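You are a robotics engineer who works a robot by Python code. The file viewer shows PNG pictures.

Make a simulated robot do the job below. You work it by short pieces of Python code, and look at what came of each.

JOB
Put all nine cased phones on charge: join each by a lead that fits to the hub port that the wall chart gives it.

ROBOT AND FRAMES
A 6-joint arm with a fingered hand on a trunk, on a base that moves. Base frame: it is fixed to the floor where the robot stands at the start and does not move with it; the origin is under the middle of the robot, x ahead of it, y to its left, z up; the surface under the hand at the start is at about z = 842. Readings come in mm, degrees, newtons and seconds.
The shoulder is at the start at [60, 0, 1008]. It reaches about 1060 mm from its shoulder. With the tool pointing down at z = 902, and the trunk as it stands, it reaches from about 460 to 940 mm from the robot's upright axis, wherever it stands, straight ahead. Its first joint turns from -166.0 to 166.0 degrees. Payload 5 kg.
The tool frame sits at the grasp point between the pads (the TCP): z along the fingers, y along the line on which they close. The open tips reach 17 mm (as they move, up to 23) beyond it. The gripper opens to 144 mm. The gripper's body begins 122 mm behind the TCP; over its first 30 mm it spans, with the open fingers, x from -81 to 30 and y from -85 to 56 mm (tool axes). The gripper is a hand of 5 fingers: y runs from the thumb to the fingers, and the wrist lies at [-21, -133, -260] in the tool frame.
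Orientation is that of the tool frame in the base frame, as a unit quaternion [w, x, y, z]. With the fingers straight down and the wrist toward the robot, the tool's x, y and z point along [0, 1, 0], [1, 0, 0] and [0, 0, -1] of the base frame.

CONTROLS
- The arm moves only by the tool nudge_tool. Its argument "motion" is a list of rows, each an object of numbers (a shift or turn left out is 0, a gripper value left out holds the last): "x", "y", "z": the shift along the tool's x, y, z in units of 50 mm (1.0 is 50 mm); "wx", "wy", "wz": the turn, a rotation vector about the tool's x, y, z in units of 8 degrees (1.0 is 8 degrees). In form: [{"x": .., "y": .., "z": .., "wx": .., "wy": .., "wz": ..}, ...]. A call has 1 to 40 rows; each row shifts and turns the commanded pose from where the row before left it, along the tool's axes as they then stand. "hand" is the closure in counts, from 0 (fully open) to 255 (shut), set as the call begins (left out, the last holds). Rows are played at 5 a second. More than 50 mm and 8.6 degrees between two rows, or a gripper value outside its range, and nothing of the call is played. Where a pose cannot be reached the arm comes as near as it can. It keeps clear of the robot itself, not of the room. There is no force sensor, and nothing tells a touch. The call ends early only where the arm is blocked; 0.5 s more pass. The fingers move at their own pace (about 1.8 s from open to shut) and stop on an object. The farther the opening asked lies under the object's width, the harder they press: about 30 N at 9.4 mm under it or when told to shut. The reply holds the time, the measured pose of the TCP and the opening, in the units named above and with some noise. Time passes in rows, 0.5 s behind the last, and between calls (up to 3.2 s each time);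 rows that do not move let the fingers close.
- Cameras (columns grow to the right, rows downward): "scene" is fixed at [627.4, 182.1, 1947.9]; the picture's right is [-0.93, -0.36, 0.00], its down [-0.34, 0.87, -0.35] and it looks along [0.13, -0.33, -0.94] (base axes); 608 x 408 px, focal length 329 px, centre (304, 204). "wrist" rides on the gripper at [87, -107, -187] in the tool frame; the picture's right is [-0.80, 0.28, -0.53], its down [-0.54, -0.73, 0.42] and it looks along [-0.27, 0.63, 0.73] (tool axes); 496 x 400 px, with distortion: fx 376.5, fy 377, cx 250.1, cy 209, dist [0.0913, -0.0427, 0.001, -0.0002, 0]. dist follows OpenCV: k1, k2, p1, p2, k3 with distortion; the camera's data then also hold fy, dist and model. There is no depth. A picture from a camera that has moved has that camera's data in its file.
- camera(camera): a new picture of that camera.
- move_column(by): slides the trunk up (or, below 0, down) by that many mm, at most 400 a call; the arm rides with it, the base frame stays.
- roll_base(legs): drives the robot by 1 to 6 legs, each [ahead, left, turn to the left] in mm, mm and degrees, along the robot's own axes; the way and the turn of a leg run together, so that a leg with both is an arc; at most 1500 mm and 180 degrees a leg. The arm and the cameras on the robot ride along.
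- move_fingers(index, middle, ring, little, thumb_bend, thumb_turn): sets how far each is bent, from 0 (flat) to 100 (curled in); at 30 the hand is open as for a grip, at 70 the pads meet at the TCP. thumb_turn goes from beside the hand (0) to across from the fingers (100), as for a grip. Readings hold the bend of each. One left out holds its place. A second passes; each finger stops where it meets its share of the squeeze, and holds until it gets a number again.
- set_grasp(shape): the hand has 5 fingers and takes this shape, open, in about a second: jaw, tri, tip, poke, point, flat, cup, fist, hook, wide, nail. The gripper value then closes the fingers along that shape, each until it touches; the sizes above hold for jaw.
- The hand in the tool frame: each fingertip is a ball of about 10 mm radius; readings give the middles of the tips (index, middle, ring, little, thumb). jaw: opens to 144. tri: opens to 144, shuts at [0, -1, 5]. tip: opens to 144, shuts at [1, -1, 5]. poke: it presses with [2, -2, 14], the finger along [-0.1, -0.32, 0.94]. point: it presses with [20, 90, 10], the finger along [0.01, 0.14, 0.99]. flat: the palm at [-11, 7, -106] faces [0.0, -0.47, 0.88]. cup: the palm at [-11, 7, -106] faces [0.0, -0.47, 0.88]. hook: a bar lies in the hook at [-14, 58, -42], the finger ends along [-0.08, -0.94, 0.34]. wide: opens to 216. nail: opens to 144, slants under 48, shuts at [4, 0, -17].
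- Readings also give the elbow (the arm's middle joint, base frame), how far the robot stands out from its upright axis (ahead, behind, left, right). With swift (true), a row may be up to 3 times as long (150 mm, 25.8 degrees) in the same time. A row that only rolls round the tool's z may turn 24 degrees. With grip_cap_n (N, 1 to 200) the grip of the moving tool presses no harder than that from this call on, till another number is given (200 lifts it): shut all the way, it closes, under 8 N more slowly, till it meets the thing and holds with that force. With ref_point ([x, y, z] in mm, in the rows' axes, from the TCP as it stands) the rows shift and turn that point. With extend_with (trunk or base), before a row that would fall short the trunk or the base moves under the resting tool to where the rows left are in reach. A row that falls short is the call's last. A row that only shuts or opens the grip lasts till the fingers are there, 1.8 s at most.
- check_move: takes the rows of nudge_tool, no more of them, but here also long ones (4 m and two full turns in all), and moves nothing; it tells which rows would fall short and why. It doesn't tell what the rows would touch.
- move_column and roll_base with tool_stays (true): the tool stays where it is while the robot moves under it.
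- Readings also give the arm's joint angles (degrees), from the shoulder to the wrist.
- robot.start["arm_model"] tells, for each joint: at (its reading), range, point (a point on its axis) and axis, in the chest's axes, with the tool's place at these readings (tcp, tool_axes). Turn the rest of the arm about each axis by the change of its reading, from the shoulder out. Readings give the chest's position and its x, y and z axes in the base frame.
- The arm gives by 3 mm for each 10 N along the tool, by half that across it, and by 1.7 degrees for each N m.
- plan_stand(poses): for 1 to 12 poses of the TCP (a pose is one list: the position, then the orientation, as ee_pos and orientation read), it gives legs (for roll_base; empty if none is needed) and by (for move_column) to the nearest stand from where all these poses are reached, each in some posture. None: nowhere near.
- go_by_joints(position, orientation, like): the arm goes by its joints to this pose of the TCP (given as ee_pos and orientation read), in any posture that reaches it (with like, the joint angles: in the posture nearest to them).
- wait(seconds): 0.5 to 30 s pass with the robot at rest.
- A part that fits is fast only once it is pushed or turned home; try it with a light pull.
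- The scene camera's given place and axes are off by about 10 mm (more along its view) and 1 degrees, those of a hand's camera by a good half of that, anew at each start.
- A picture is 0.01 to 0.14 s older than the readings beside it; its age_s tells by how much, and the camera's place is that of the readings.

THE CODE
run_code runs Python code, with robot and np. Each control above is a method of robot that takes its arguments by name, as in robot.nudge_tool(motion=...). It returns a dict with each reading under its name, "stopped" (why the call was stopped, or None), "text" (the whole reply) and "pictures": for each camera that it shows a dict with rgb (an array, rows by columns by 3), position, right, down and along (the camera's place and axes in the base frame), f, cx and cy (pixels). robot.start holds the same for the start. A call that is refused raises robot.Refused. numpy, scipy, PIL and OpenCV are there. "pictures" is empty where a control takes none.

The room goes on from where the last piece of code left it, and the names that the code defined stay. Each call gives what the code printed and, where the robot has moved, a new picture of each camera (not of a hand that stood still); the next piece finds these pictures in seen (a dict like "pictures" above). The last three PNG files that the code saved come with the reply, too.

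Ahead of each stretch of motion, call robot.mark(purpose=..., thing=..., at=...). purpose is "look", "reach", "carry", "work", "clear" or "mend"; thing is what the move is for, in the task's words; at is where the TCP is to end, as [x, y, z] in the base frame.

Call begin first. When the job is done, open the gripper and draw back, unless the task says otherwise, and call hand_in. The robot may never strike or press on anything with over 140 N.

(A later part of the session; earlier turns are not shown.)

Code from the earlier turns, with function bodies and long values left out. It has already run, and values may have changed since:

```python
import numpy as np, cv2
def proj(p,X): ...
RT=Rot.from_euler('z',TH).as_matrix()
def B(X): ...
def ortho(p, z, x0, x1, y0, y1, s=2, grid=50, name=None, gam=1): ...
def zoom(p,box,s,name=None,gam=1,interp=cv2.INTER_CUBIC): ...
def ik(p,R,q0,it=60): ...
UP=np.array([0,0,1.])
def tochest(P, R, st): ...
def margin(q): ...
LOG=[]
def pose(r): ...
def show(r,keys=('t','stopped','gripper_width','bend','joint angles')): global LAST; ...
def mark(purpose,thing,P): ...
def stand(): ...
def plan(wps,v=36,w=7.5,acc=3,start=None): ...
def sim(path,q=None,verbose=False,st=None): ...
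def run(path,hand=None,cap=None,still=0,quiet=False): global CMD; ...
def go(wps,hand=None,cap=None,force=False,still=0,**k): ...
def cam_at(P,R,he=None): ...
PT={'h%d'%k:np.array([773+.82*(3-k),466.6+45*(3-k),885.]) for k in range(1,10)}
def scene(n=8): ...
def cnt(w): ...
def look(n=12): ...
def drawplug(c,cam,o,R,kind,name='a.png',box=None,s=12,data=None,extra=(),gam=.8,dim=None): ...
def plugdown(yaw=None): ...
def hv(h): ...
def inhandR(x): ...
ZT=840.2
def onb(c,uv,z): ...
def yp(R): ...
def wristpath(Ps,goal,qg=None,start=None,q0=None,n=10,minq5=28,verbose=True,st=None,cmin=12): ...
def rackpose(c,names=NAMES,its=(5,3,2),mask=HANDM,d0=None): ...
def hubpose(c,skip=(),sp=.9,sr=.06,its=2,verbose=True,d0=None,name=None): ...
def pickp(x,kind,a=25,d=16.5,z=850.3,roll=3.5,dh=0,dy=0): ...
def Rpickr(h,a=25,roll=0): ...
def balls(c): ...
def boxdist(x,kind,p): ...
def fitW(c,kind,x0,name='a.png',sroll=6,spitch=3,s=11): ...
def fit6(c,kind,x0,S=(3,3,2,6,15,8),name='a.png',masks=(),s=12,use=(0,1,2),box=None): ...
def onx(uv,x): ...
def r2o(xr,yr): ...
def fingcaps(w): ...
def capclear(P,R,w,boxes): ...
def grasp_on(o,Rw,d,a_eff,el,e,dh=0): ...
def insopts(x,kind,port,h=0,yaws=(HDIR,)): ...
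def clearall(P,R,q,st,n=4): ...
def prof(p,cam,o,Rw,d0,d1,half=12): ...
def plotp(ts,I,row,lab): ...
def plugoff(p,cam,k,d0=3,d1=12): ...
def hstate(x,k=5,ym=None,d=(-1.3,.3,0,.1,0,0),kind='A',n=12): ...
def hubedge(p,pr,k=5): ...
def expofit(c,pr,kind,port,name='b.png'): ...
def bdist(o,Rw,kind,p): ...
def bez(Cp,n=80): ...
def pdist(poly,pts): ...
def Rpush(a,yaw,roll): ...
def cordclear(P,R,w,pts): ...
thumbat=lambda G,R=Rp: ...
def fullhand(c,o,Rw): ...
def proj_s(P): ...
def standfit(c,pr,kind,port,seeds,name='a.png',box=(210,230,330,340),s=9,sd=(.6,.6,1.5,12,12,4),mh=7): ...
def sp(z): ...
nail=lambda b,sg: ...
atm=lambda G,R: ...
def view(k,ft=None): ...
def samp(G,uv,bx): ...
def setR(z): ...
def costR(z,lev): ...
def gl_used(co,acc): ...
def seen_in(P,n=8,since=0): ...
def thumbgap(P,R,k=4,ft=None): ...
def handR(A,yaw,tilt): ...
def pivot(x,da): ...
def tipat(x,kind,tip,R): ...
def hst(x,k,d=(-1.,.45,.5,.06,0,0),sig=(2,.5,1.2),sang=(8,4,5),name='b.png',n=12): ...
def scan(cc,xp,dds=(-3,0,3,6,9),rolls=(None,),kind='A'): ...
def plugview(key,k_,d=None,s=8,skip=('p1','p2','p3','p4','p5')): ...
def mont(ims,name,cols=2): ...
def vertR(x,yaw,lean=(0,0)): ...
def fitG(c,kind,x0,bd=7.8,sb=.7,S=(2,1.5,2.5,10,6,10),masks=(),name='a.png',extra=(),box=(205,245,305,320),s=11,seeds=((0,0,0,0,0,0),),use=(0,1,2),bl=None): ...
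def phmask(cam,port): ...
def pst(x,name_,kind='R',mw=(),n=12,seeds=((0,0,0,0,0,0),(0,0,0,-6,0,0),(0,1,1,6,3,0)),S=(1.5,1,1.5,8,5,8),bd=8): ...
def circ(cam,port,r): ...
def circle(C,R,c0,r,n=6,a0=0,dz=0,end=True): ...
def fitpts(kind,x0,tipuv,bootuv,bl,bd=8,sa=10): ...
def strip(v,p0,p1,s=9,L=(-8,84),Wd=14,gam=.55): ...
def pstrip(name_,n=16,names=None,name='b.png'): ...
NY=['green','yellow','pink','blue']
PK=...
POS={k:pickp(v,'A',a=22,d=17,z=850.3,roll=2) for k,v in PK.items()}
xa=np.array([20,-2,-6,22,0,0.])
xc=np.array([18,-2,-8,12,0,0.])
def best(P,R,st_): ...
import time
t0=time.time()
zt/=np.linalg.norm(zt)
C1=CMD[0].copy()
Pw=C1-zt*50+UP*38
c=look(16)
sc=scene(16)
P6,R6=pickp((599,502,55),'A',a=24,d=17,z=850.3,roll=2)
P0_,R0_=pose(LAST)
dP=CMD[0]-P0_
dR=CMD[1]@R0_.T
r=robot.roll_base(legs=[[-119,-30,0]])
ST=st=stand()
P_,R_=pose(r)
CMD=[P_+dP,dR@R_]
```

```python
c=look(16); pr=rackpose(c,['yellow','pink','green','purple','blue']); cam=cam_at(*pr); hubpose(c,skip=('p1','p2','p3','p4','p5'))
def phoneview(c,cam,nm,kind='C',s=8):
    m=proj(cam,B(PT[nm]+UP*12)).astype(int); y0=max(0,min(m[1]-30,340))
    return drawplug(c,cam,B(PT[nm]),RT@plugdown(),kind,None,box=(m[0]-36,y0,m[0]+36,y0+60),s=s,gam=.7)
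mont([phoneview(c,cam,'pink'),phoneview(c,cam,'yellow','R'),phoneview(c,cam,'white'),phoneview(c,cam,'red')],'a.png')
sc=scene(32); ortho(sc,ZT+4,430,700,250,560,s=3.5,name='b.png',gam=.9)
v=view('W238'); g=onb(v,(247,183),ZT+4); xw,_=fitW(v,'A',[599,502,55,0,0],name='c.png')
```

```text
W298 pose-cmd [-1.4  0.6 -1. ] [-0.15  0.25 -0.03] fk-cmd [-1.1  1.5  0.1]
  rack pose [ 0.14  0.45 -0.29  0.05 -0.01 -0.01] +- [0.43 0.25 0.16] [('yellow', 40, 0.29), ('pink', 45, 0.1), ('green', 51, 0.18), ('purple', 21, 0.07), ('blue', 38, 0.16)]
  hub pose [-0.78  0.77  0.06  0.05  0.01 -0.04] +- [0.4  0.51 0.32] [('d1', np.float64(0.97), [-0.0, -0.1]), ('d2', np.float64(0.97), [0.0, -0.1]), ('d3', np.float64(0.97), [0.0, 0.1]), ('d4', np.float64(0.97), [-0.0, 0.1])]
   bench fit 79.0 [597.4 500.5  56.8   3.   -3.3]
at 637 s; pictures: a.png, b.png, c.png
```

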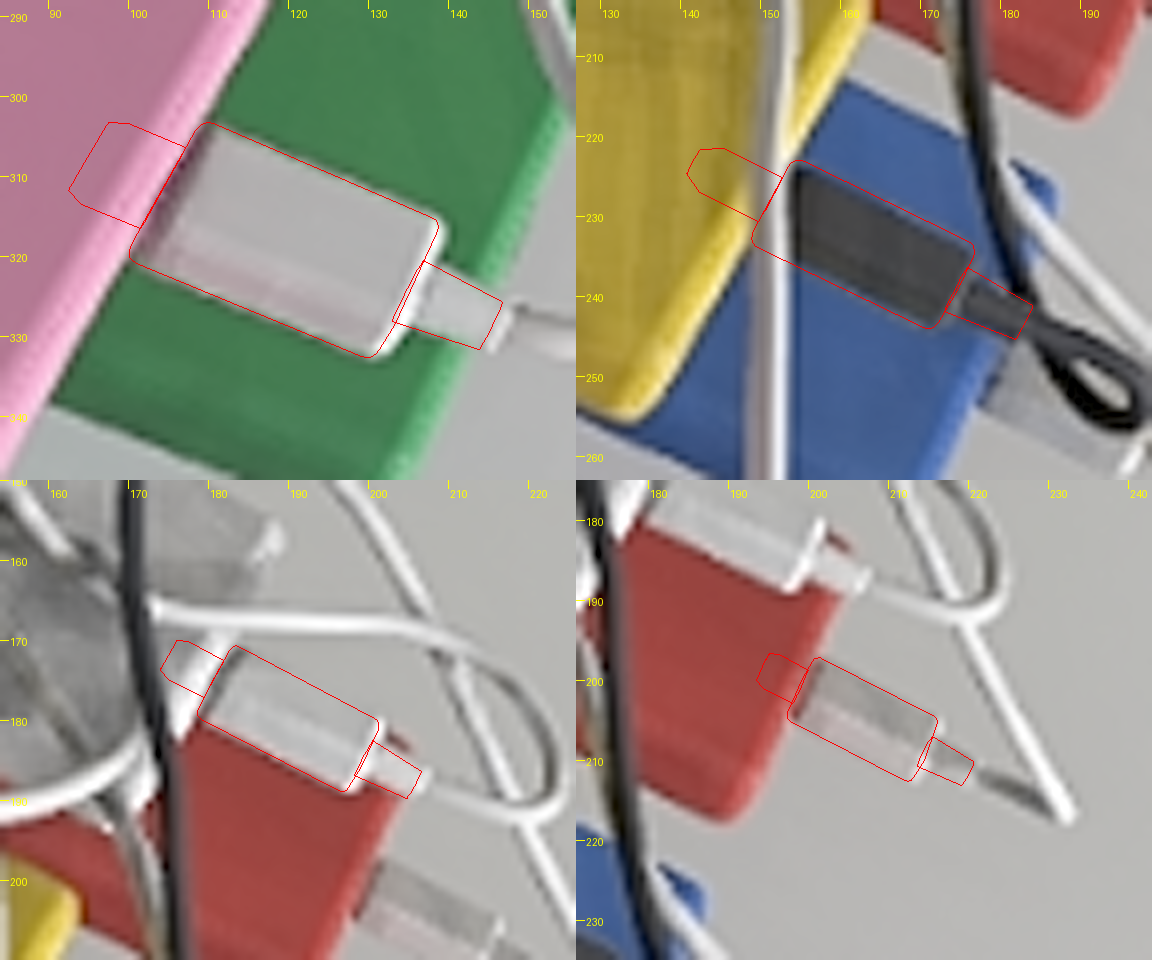

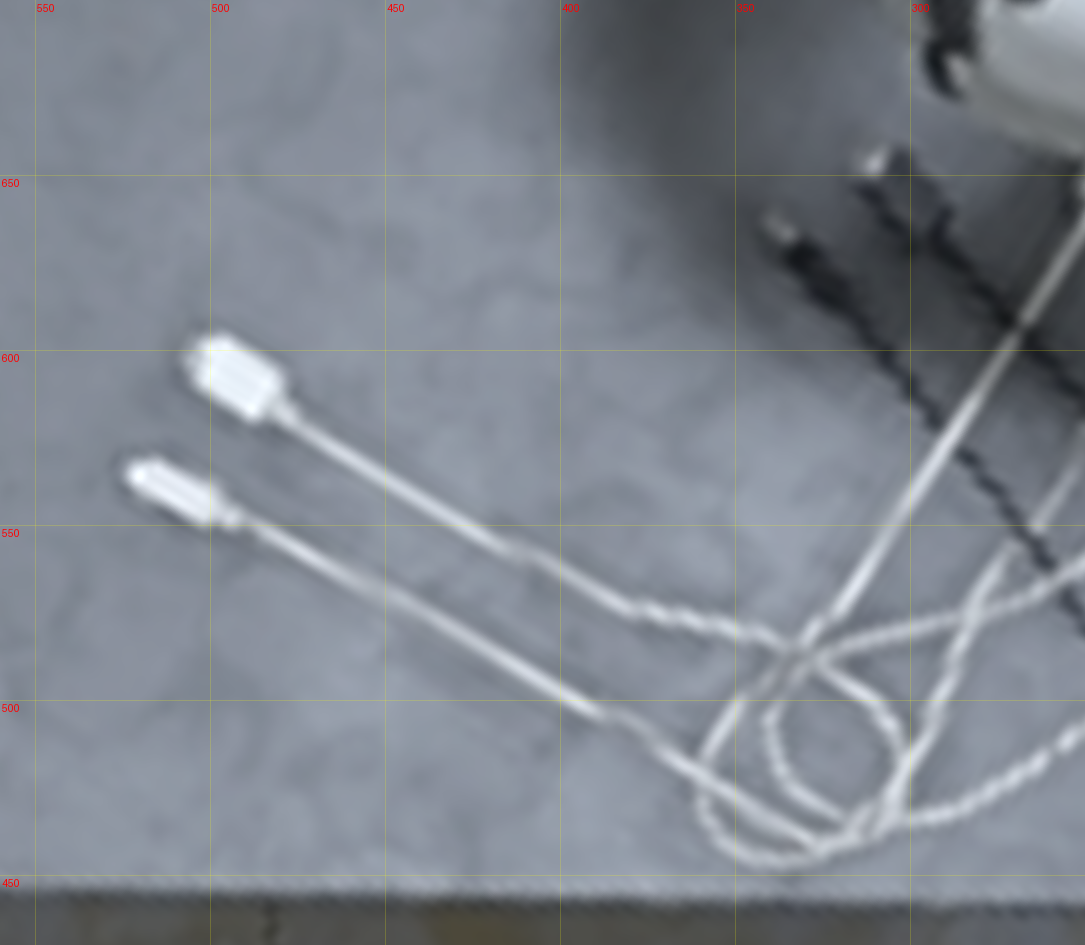

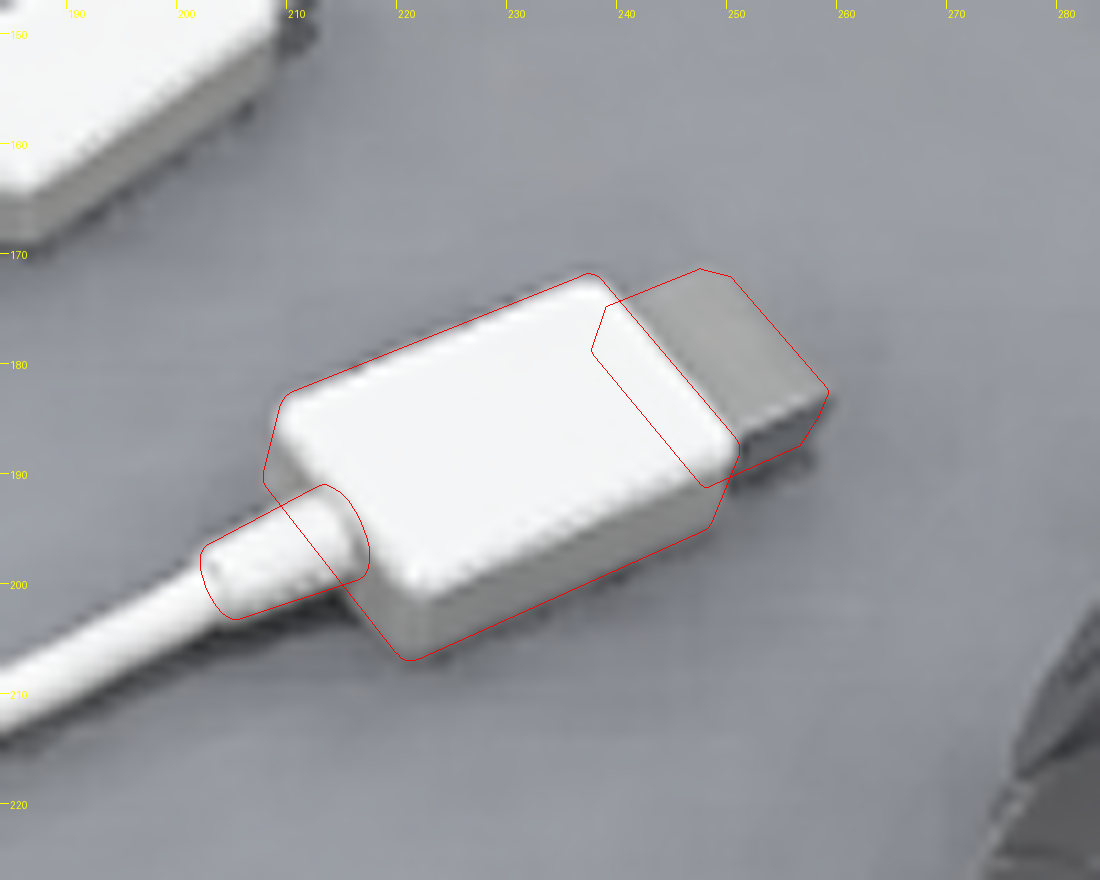

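```python
xs=[597.4,500.5,56.8]
P6,R6=pickp(xs,'A',a=25,d=17,z=850.3,roll=1.5,dy=1.5)
Pg=P6+UP*22
W=wristpath([[690,385,1030],[620,460,945]],(Pg,R6)); path=plan(W); ok,q=sim(path); assert ok
print(min(clearall(p,r,q,st,1)[0][0] for p,r in path[-3:]))
mark('reach','hub plug of a white lead (orange phone)',P6)
run(path,hand=cnt(23))
c=look(16); zoom(c,(150,180,350,400),4,'b.png',gam=.8)
xw,(o,Rw)=fitW(c,'A',xs+[0,0])
```

```text
wristpath turn 154 (direct 153) clear 71 (0, 0) [[4, 14, 13], [-20, 32, 29], [-49, 58, 34], [-80, 90, 28], [-109, 109, 12]]
  sim: rows 23 err 0.0 jump 6 margin 6 q5 34..88 clear 32 ('curl2', 'table') q [  9.  27.   0. 132.  63. -34.  20.]
32
TCP [589.7 489.9 855. ] t=642.4 stopped=None gripper_width=21.3 bend=[72.0, 93.0, 95.0, 96.0, 48.0, 100.0] joint angles=[8.6, 26.5, 0.0, 131.7, 64.9, -33.7, 18.8]
   meas-cmd [-2.3  1.6 -0.5] [-0.42  0.35  0.02]
W299 pose-cmd [-1.7  1.   0.1] [-0.37  0.38  0.03] fk-cmd [-0.7  0.9  0.8]
   bench fit 56.1 [597.3 501.7  55.1  -2.    0.6]
at 642 s; pictures: scene, wrist, b.png, a.png
```

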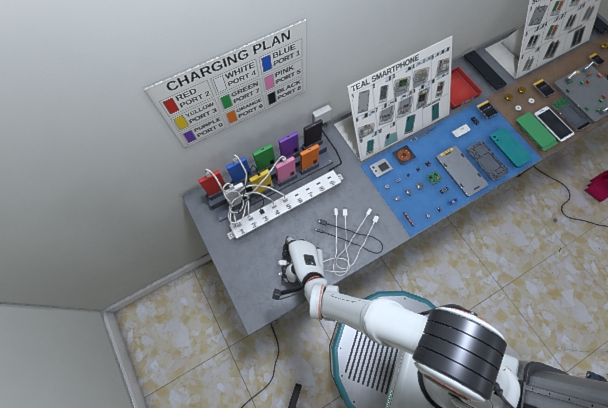

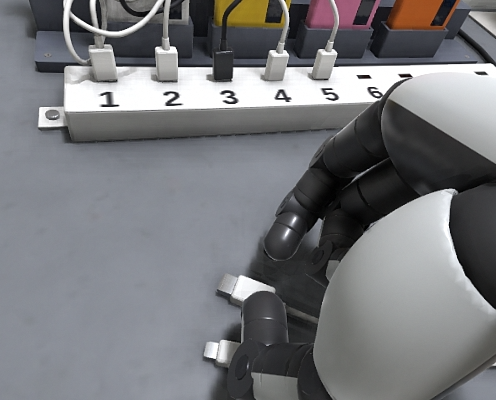

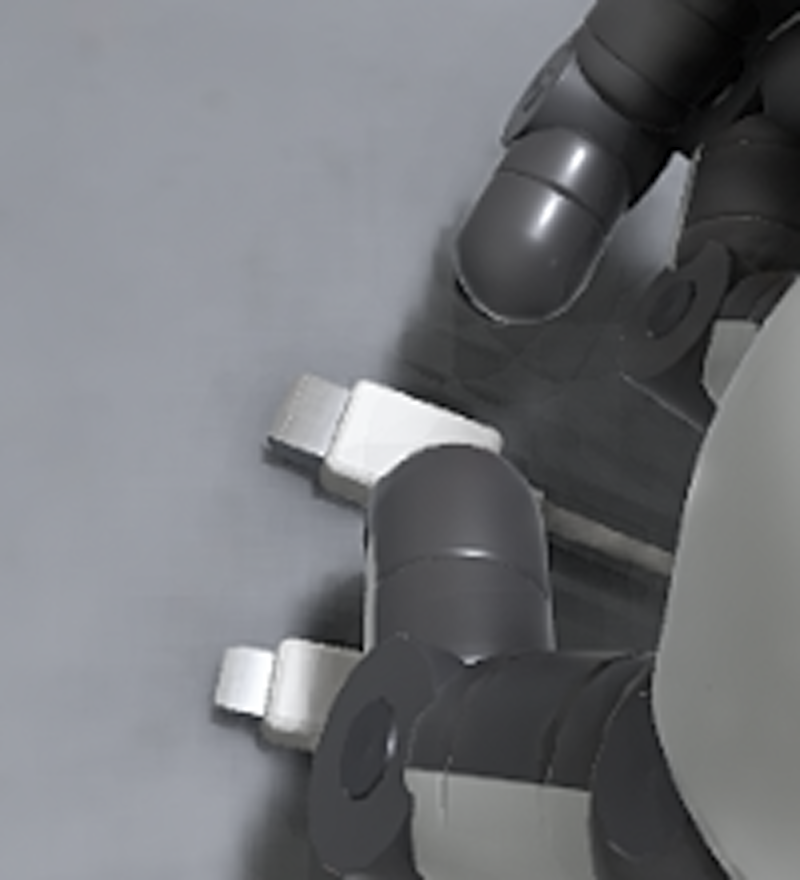

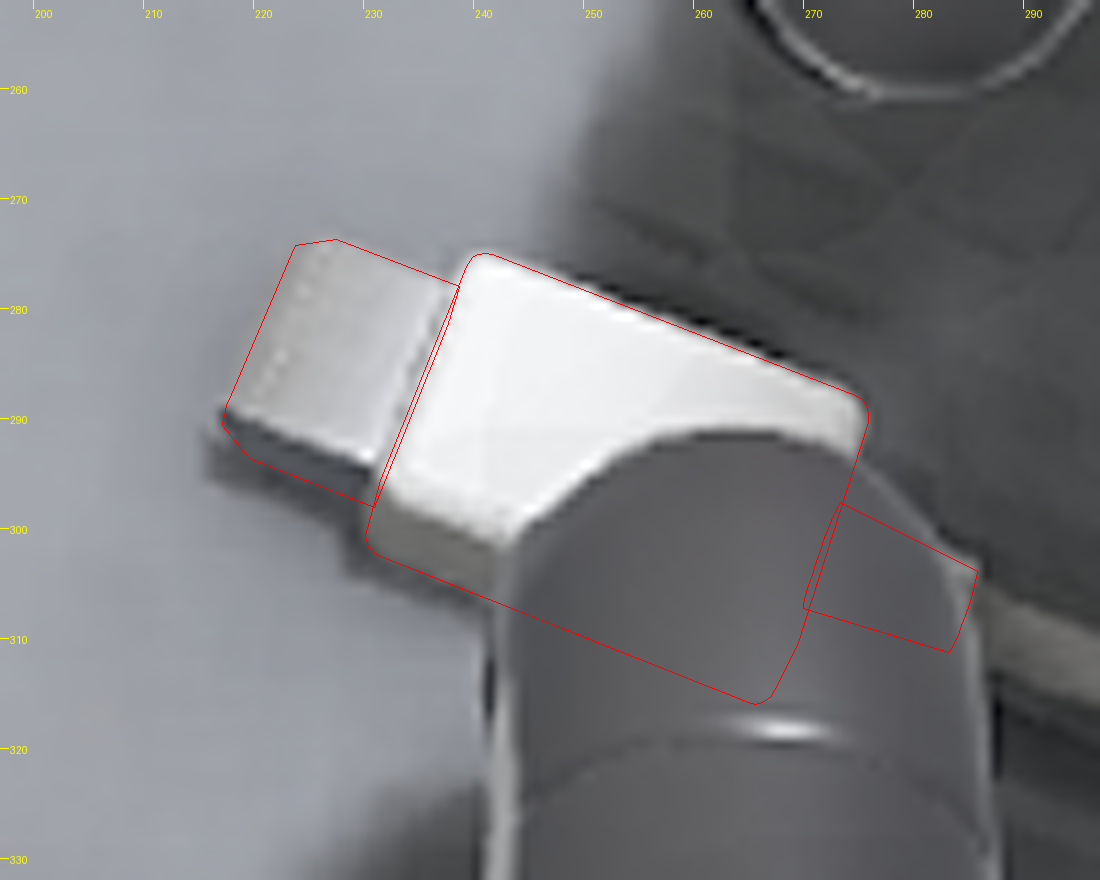

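```python
xs=[597.3,501.7,55.6]
P6,R6=pickp(xs,'A',a=25,d=17,z=850.0,roll=2,dy=.8); P6=P6+[1.1,-.7,0]
go([(P6,R6)],v=12,acc=2)
c=look(8); print((c['pr'][0]+np.array(LAST['fingertips'])[[0,4]]@c['pr'][1].T).round(1)); zoom(c,(190,220,320,350),7,'b.png',gam=.8)
xw,(o,Rw)=fitW(c,'A',xs+[0,0]); x=fullhand(c,o,Rw); print(x.round(1),[round(float(boxdist(x,'A',b)),1) for b in balls(c)],[(inhandR(x).T@(b-x[:3])).round(1) for b in balls(c)])
```

```text
sim: rows 3 err 0.0 jump 3 margin 15 q5 35..37 clear 10 ('curl2', 'table') q [  8.  31.   0. 131.  63. -37.  25.]
TCP [589.9 491.6 838.7] t=643.6 stopped=None gripper_width=22.2 bend=[72.0, 93.0, 95.0, 96.0, 49.0, 100.0] joint angles=[8.0, 29.6, 0.0, 130.7, 64.0, -35.6, 23.0]
   meas-cmd [-2.4  2.3  5.5] [0.36 0.65 0.09]
W300 pose-cmd [-2.6  1.7  6.1] [0.37 0.7  0.03] fk-cmd [0.  2.6 6.1]
[[606.1 476.9 855.1]
 [570.1 500.  858.1]]
   bench fit 75.9 [596.6 501.6  54.9  -1.   -0.1]
[13.7 -0.2  0.7 25.   0.7  0.2] [15.5, 15.9] [array([-15.3,  21.8, -10. ]), array([-16.6, -19.6, -14. ])]
at 644 s; pictures: scene, wrist, b.png, a.png
```

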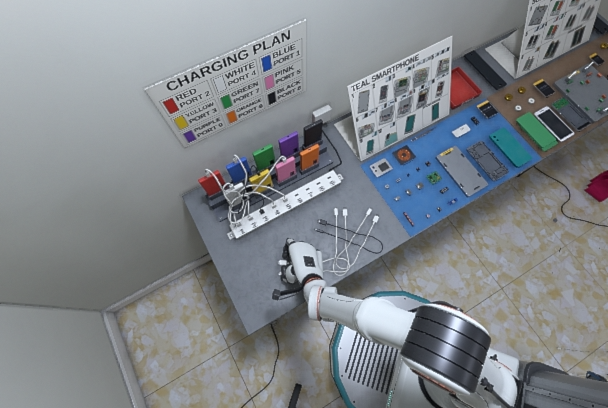

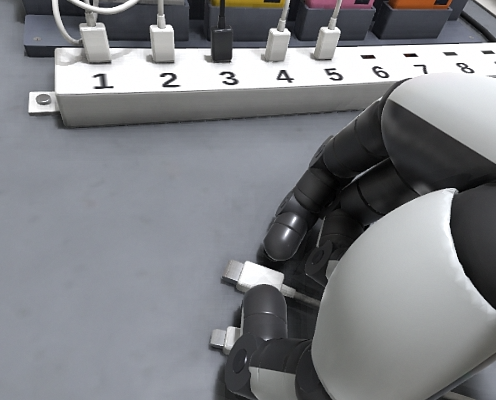

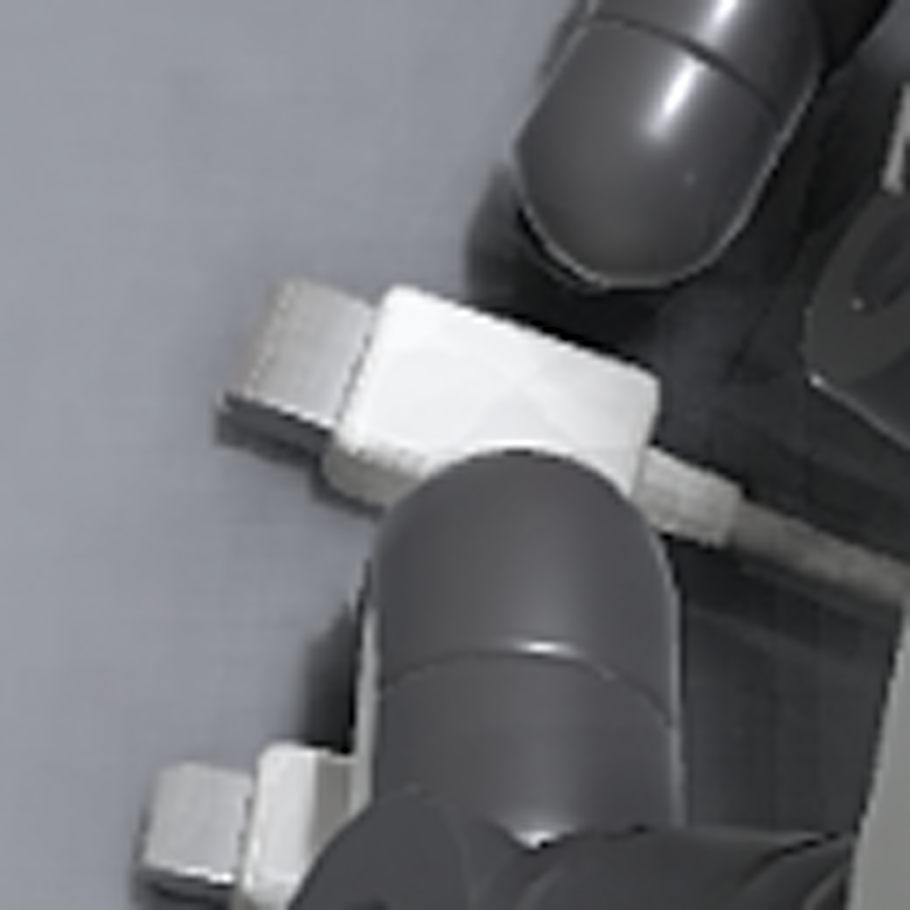

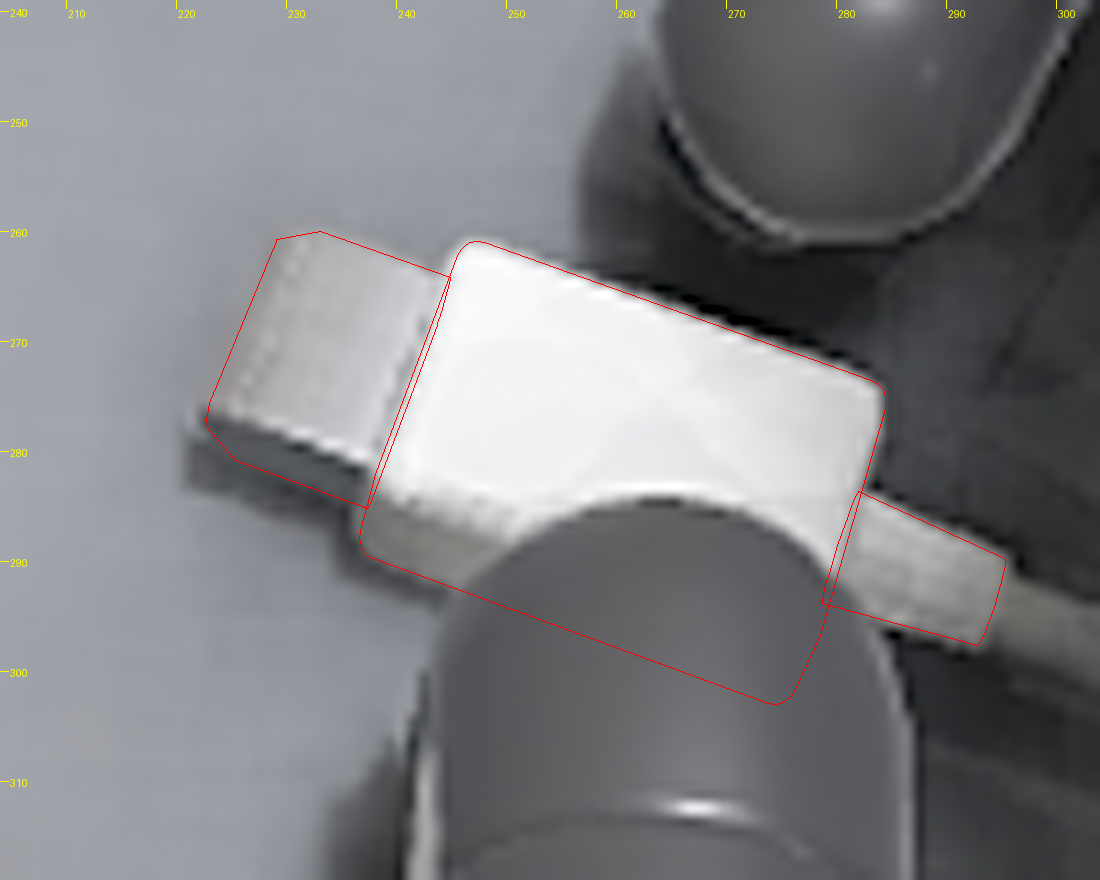

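```python
D_={}
for l in LOG:
    if l.get('shape')=='nail' and l['gripper_width']>21:
        ft=np.array(l['fingertips'])[[0,4]]; D_[round(l['gripper_width'])]=(ft.round(1).tolist(),l['bend'])
for k in sorted(D_): print(k,D_[k])
for i in range(196,204):
    P_,R_=pose(LOG[i]); print(i,round(LOG[i]['t'],1),P_.round(1),yp(R_).round(0),LOG[i]['gripper_width'],(P_+np.array(LOG[i]['fingertips'])[[0,4]]@R_.T).round(1).tolist())
for i,l in enumerate(LOG):
    if l.get('shape')=='nail' and l['gripper_width']>50:
        P_,R_=pose(l); print(i,round(l['t'],1),P_.round(1),yp(R_).round(0),l['gripper_width'],(P_+np.array(l['fingertips'])[[0,4]]@R_.T).round(1).tolist())
xc6,_=fitW(view('W299',LAST['fingertips']),'C',[562,519,62,0,0],name='a.png')
```

```text
21 ([[4.3, 21.8, -14.9], [3.1, -23.3, -17.0]], [72.0, 93.0, 95.0, 96.0, 48.0, 100.0])
22 ([[4.3, 21.8, -14.9], [4.8, -20.9, -19.0]], [72.0, 93.0, 95.0, 96.0, 49.0, 100.0])
23 ([[3.8, 22.2, -16.4], [2.2, -23.7, -17.9]], [72.0, 93.0, 95.0, 97.0, 48.0, 100.0])
24 ([[2.3, 22.8, -16.3], [4.3, -22.9, -18.5]], [72.0, 93.0, 95.0, 96.0, 48.0, 100.0])
25 ([[4.2, 22.9, -16.0], [2.4, -23.5, -18.1]], [72.0, 93.0, 95.0, 96.0, 48.0, 100.0])
26 ([[3.6, 24.2, -15.7], [2.8, -24.9, -17.9]], [72.0, 93.0, 95.0, 96.0, 48.0, 100.0])
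27 ([[2.8, 23.5, -16.4], [2.8, -24.9, -17.9]], [72.0, 93.0, 95.0, 96.0, 48.0, 100.0])
28 ([[2.2, 23.9, -14.4], [2.8, -24.9, -17.9]], [71.0, 93.0, 95.0, 96.0, 48.0, 100.0])
29 ([[3.2, 24.7, -15.4], [2.8, -24.9, -17.5]], [71.0, 93.0, 95.0, 96.0, 48.0, 100.0])
30 ([[3.2, 24.7, -15.4], [3.3, -25.7, -18.4]], [71.0, 93.0, 95.0, 96.0, 48.0, 100.0])
34 ([[2.7, 26.3, -16.0], [2.9, -27.5, -17.5]], [71.0, 93.0, 95.0, 96.0, 48.0, 100.0])
44 ([[1.2, 34.0, -15.4], [1.3, -33.3, -18.0]], [67.0, 93.0, 95.0, 96.0, 48.0, 100.0])
56 ([[1.6, 37.8, -9.2], [1.5, -38.4, -10.2]], [60.0, 93.0, 95.0, 96.0, 48.0, 100.0])
72 ([[-0.4, 46.4, 5.0], [-0.3, -46.9, 4.6]], [50.0, 93.0, 95.0, 96.0, 50.0, 100.0])
131 ([[-0.3, 81.9, 3.5], [-0.5, -81.6, 3.0]], [31.0, 93.0, 95.0, 96.0, 34.0, 98.0])
136 ([[-0.3, 78.5, 5.2], [-0.9, -80.6, 3.8]], [31.0, 93.0, 95.0, 96.0, 33.0, 98.0])
140 ([[0.4, 76.3, 4.7], [1.2, -82.5, 3.2]], [32.0, 93.0, 95.0, 96.0, 32.0, 97.0])
196 356.9 [618.5 569.8 847.2] [ -5. 117.  11.] 2.1 [[620.5, 577.0, 864.1], [622.6, 549.3, 861.5]]
197 357.7 [619.  570.2 838.8] [ -5. 117.  11.] 1.2 [[620.8, 577.3, 854.7], [623.2, 549.8, 853.1]]
198 359.1 [617.3 552.  837.8] [ -5. 115.  -0.] 25.5 [[622.8, 574.9, 852.3], [619.5, 527.8, 855.2]]
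199 360.2 [623.  552.6 835.4] [  3. 115.  -0.] 25.6 [[624.9, 575.1, 852.1], [628.5, 528.9, 852.8]]
200 361.1 [623.1 552.4 835.4] [  3. 115.  -0.] 12.5 [[625.3, 568.2, 852.4], [629.0, 533.4, 853.3]]
201 362.4 [623.2 552.7 835.5] [  3. 115.  -0.] 28.1 [[626.1, 577.3, 851.5], [629.0, 526.6, 851.9]]
202 363.8 [628.5 551.1 852.6] [  8. 113.   0.] 25.3 [[628.5, 574.3, 869.4], [635.1, 526.4, 870.2]]
203 365.2 [628.9 549.7 834.7] [  7. 115.  -0.] 26.0 [[629.7, 573.0, 851.3], [636.6, 526.0, 851.8]]
2 10.2 [ 548.9  304.5 1127.3] [-51.  90.   0.] 140.0 [[608.3, 352.5, 1122.6], [483.7, 254.0, 1124.1]]
3 16.6 [600.5 400.4 990.4] [-45. 100.   0.] 140.0 [[653.8, 455.0, 986.2], [540.8, 343.5, 987.1]]
13 32.9 [506.7 661.9 876. ] [ -2. 130.  -0.] 136.0 [[506.4, 740.5, 871.8], [502.1, 581.4, 872.6]]
45 100.8 [496.5 564.6 909.5] [ -5. 120.  -0.] 131.3 [[502.0, 646.4, 906.1], [488.5, 483.4, 906.9]]
257 447.1 [486.8 481.7 883. ] [  2. 115.  -0.] 55.6 [[488.1, 519.6, 891.9], [491.0, 443.4, 893.0]]
258 448.5 [489.4 488.1 857.7] [  2. 115.  -0.] 72.0 [[486.2, 534.4, 852.9], [489.2, 441.1, 853.5]]
259 449.8 [491.  462.7 857.5] [  2. 115.  -0.] 72.0 [[487.8, 509.0, 852.7], [490.8, 415.8, 853.3]]
   bench fit 42.3 [564.2 519.4  63.7  -0.5  -0.9]
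at 644 s; pictures: a.png
```

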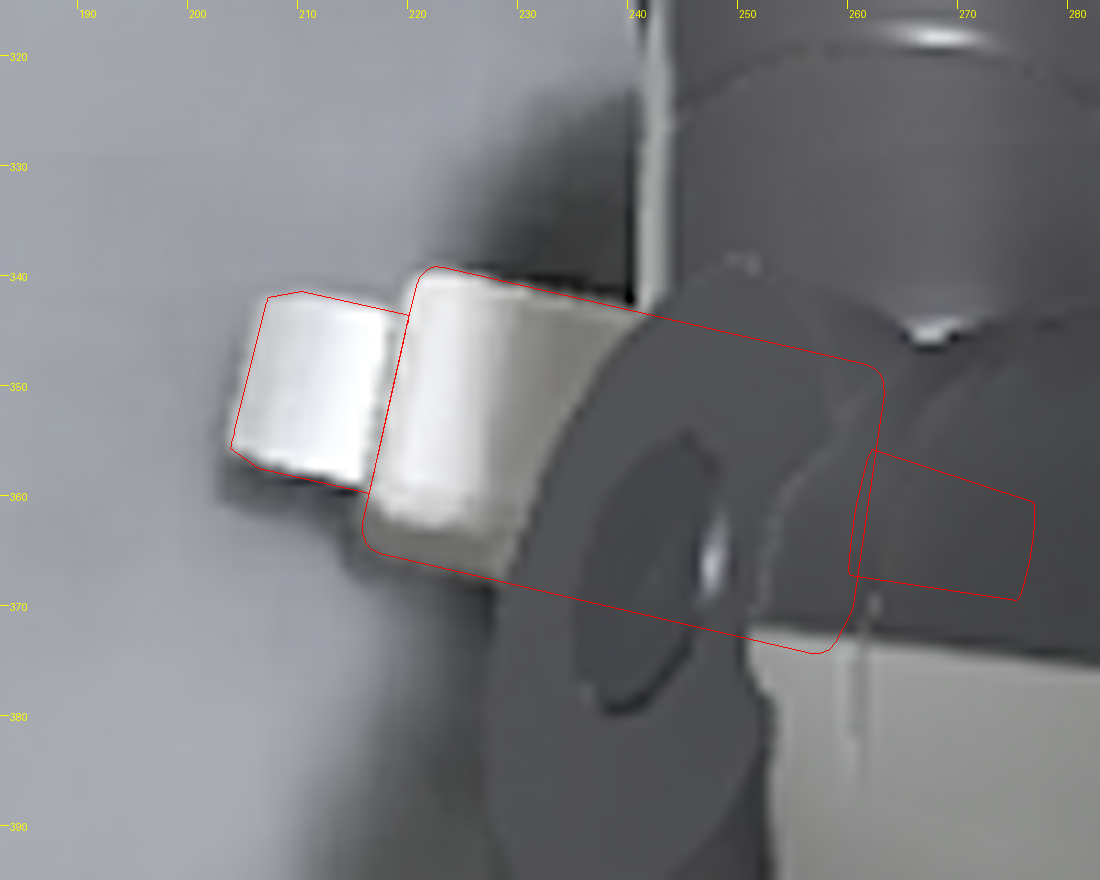

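```python
def thumbat(p,R): return np.array(p)-R@np.array([-.3,-46.9,4.6])
xs=[596.9,501.6,55.2]
Rw_=Rpickr(55.2,25,0); yd=Rw_[:,1]*[1,1,0]; g=np.r_[xs[:2],0]-hv(55.2)*18-yd*18.3+[1.5,-1.2,0]
Pa=thumbat(g+UP*866,Rw_); Pb=thumbat(g+UP*851.3,Rw_); Pc=thumbat(g+yd*37+UP*851.3,Rw_)
p1=plan([(CMD[0]+UP*22+yd*3,None),(Pa,Rw_)],v=20,acc=2); sim(p1)
mark('work','hub plug of a white lead (sweep it clear of its neighbour)',Pc)
run(p1[:2]); run(p1[2:],hand=cnt(72),still=1)
c=look(8); print((c['pr'][0]+np.array(LAST['fingertips'])[[0,4]]@c['pr'][1].T).round(1),g)
```

```text
sim: rows 4 err 0.0 jump 4 margin 16 q5 29..36 clear 19 ('curl2', 'table') q [ 13.  25.   0. 130.  65. -29.  14.]
TCP [594.3 487.6 858.3] t=644.7 stopped=None gripper_width=23.3 bend=[72.0, 93.0, 95.0, 96.0, 49.0, 100.0] joint angles=[8.5, 26.4, 0.0, 131.4, 67.0, -34.2, 18.1]
   meas-cmd [-1.9  1.4 -0.5] [-0.32  0.17  0.07]
TCP [608.2 468.2 870.7] t=645.8 stopped=None gripper_width=71.6 bend=[50.0, 93.0, 95.0, 96.0, 51.0, 100.0] joint angles=[12.6, 24.3, 0.0, 130.3, 67.0, -28.8, 12.1]
   meas-cmd [-2.5  0.3  0.4] [-0.34  0.52 -0.02]
W301 pose-cmd [-2.3  0.8  0.8] [-0.31  0.51 -0.02] fk-cmd [-1.2  0.8  2. ]
[[647.  444.3 866.6]
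 [572.5 497.4 868.1]] [573.1  496.06   0.  ]
at 646 s; pictures: scene, wrist
```

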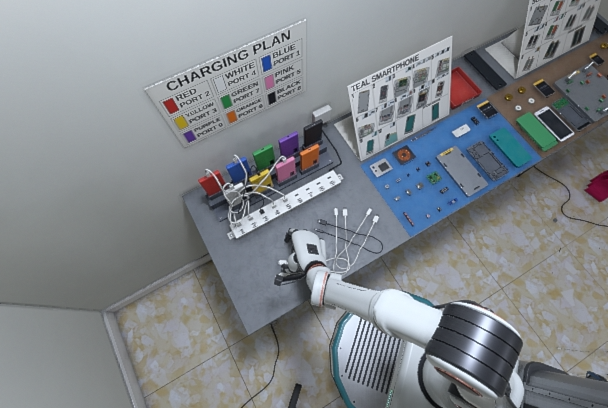

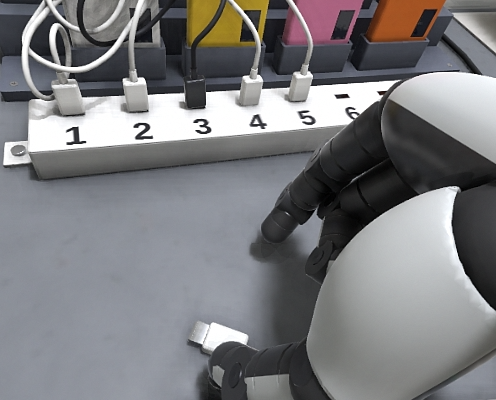

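```python
Pd=Pc-yd*9+UP*5
p1=plan([(Pb,Rw_)],v=10,acc=2); p2=plan([(Pc,Rw_)],v=12,acc=2,start=(Pb,Rw_)); p3=[(Pc-yd*4+UP*1.5,Rw_),(Pd,Rw_)]
ok,q=sim(p1+p2+p3); assert ok
run(p1+p2+p3)
c=look(12); g2=np.r_[xs[:2],0]+yd*36
xw,(o,Rw)=fitW(c,'A',[g2[0],g2[1],48,0,0]); zoom(c,(130,250,330,400),5,'b.png',gam=.8)
```

```text
sim: rows 10 err 0.0 jump 3 margin 17 q5 28..30 clear 32 ('curl2', 'table') q [ 16.  28.   0. 128.  60. -28.  16.]
TCP [631.5 454.6 860.4] t=648.2 stopped=None gripper_width=71.6 bend=[49.0, 93.0, 95.0, 96.0, 51.0, 100.0] joint angles=[15.9, 27.4, 0.0, 127.5, 61.7, -27.7, 14.0]
   meas-cmd [-2.2  2.7 -0.2] [-0.34  0.52 -0.02]
W302 pose-cmd [-2.3  1.4 -0.6] [-0.31  0.44 -0.07] fk-cmd [-1.5  1.2  0.3]
   bench fit 90.6 [627.6 482.4  48.9  -2.9  -0. ]
at 648 s; pictures: scene, wrist, a.png, b.png
```

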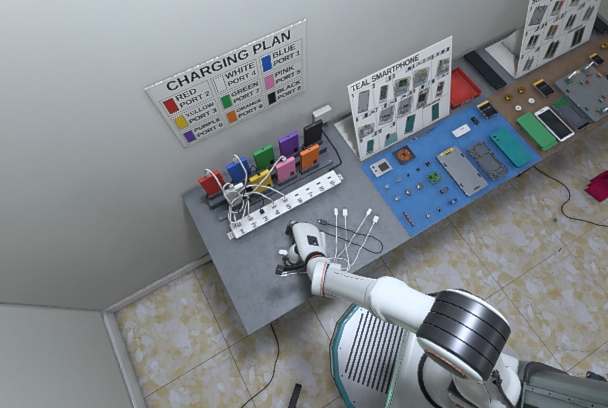

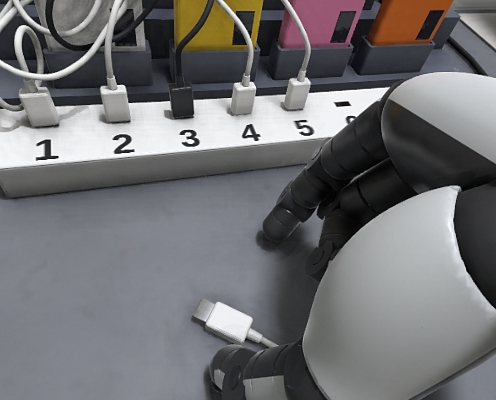

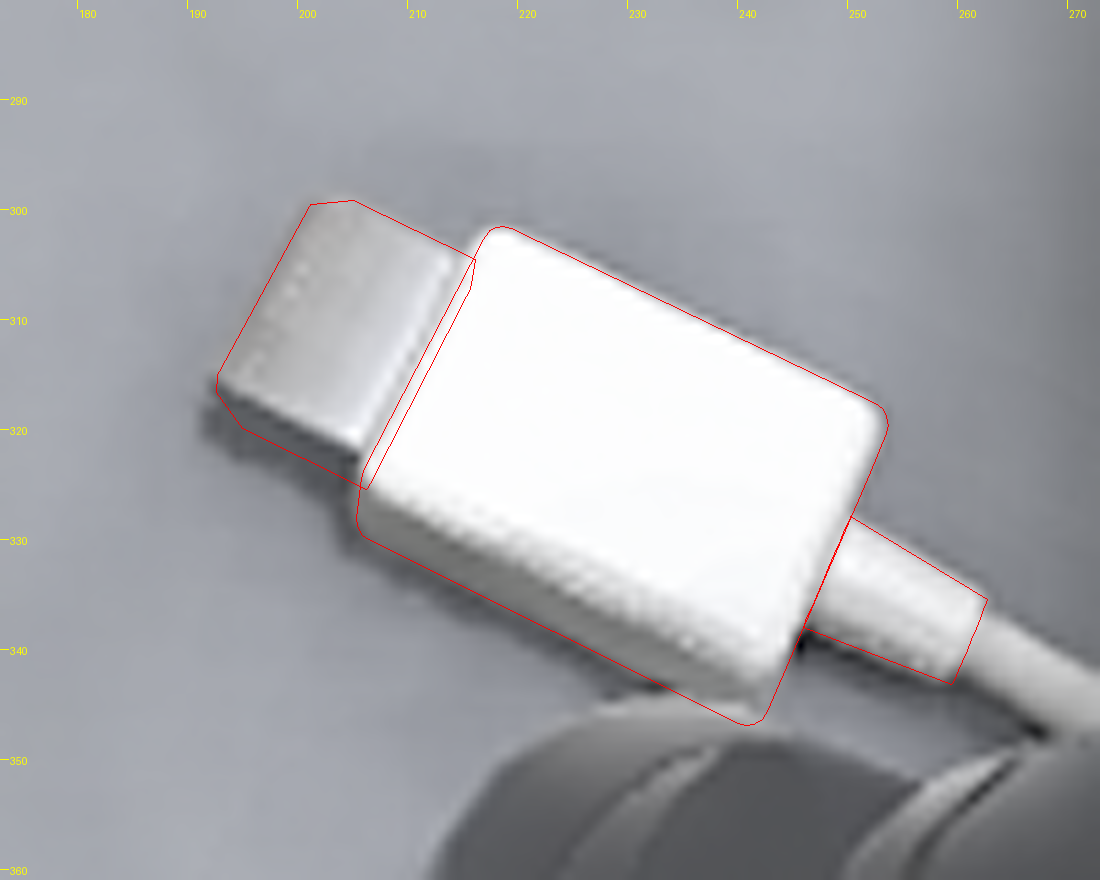

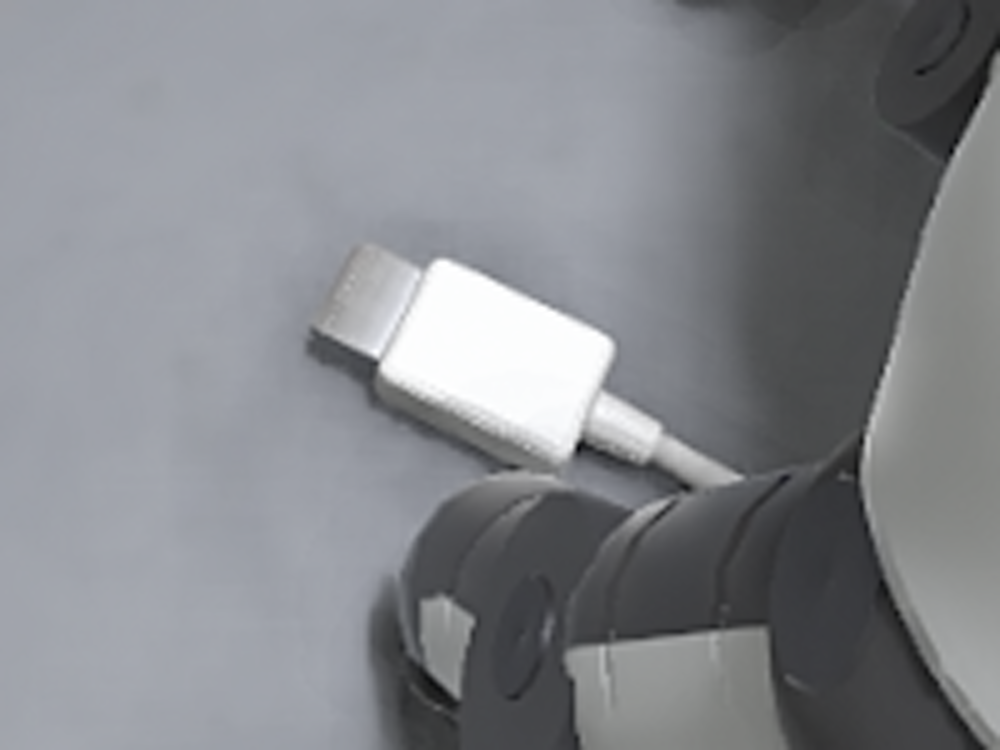

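```python
xs=[627.6,482.4,48.9]
P6,R6=pickp(xs,'A',a=25,d=17,z=850.0,roll=2,dy=1.); P6=P6+[2.1,-1.4,0]
mark('reach','hub plug of a white lead (orange phone)',P6)
Pm=P6+UP*25; Pm[2]=max(Pm[2],CMD[0][2])
path=plan([((CMD[0]+Pm)/2,None),(P6+UP*20,R6)],v=11,acc=2)+plan([(P6,R6)],v=11,acc=2,start=(P6+UP*20,R6)); ok,q=sim(path); assert ok; print([p[2].round() for p,_ in path])
run(path,hand=cnt(24))
c=look(8); print((c['pr'][0]+np.array(LAST['fingertips'])[[0,4]]@c['pr'][1].T).round(1))
xw,(o,Rw)=fitW(c,'A',xs+[0,0]); x=fullhand(c,o,Rw); print(x.round(1),[round(float(boxdist(x,'A',b)),1) for b in balls(c)],[(inhandR(x).T@(b-x[:3])).round(1) for b in balls(c)])
```

```text
sim: rows 7 err 0.0 jump 9 margin 19 q5 28..37 clear 10 ('curl2', 'table') q [ 10.  33.   0. 126.  73. -37.  19.]
[np.float64(861.0), np.float64(860.0), np.float64(856.0), np.float64(853.0), np.float64(848.0), np.float64(838.0), np.float64(833.0)]
TCP [620.1 472.3 834.6] t=650.1 stopped=None gripper_width=25.9 bend=[72.0, 93.0, 95.0, 96.0, 48.0, 100.0] joint angles=[9.3, 32.3, 0.0, 126.4, 73.5, -37.4, 18.7]
   meas-cmd [-2.3  2.4  1.4] [-0.07  0.11 -0.11]
W303 pose-cmd [-2.1  2.2  2.1] [-0.01  0.1  -0.14] fk-cmd [-0.9  1.6  2.7]
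[[633.  454.8 852.2]
 [599.4 485.6 851.9]]
   bench fit 91.4 [628.5 483.3  49.6  -3.7   1.4]
[16.7 -0.9 -3.3 23.5 -0.8 -1.7] [14.1, 15.6] [array([-17.9,  21.5,  -6.3]), array([-16.9, -22.5,  -8.6])]
at 650 s; pictures: scene, wrist, a.png
```

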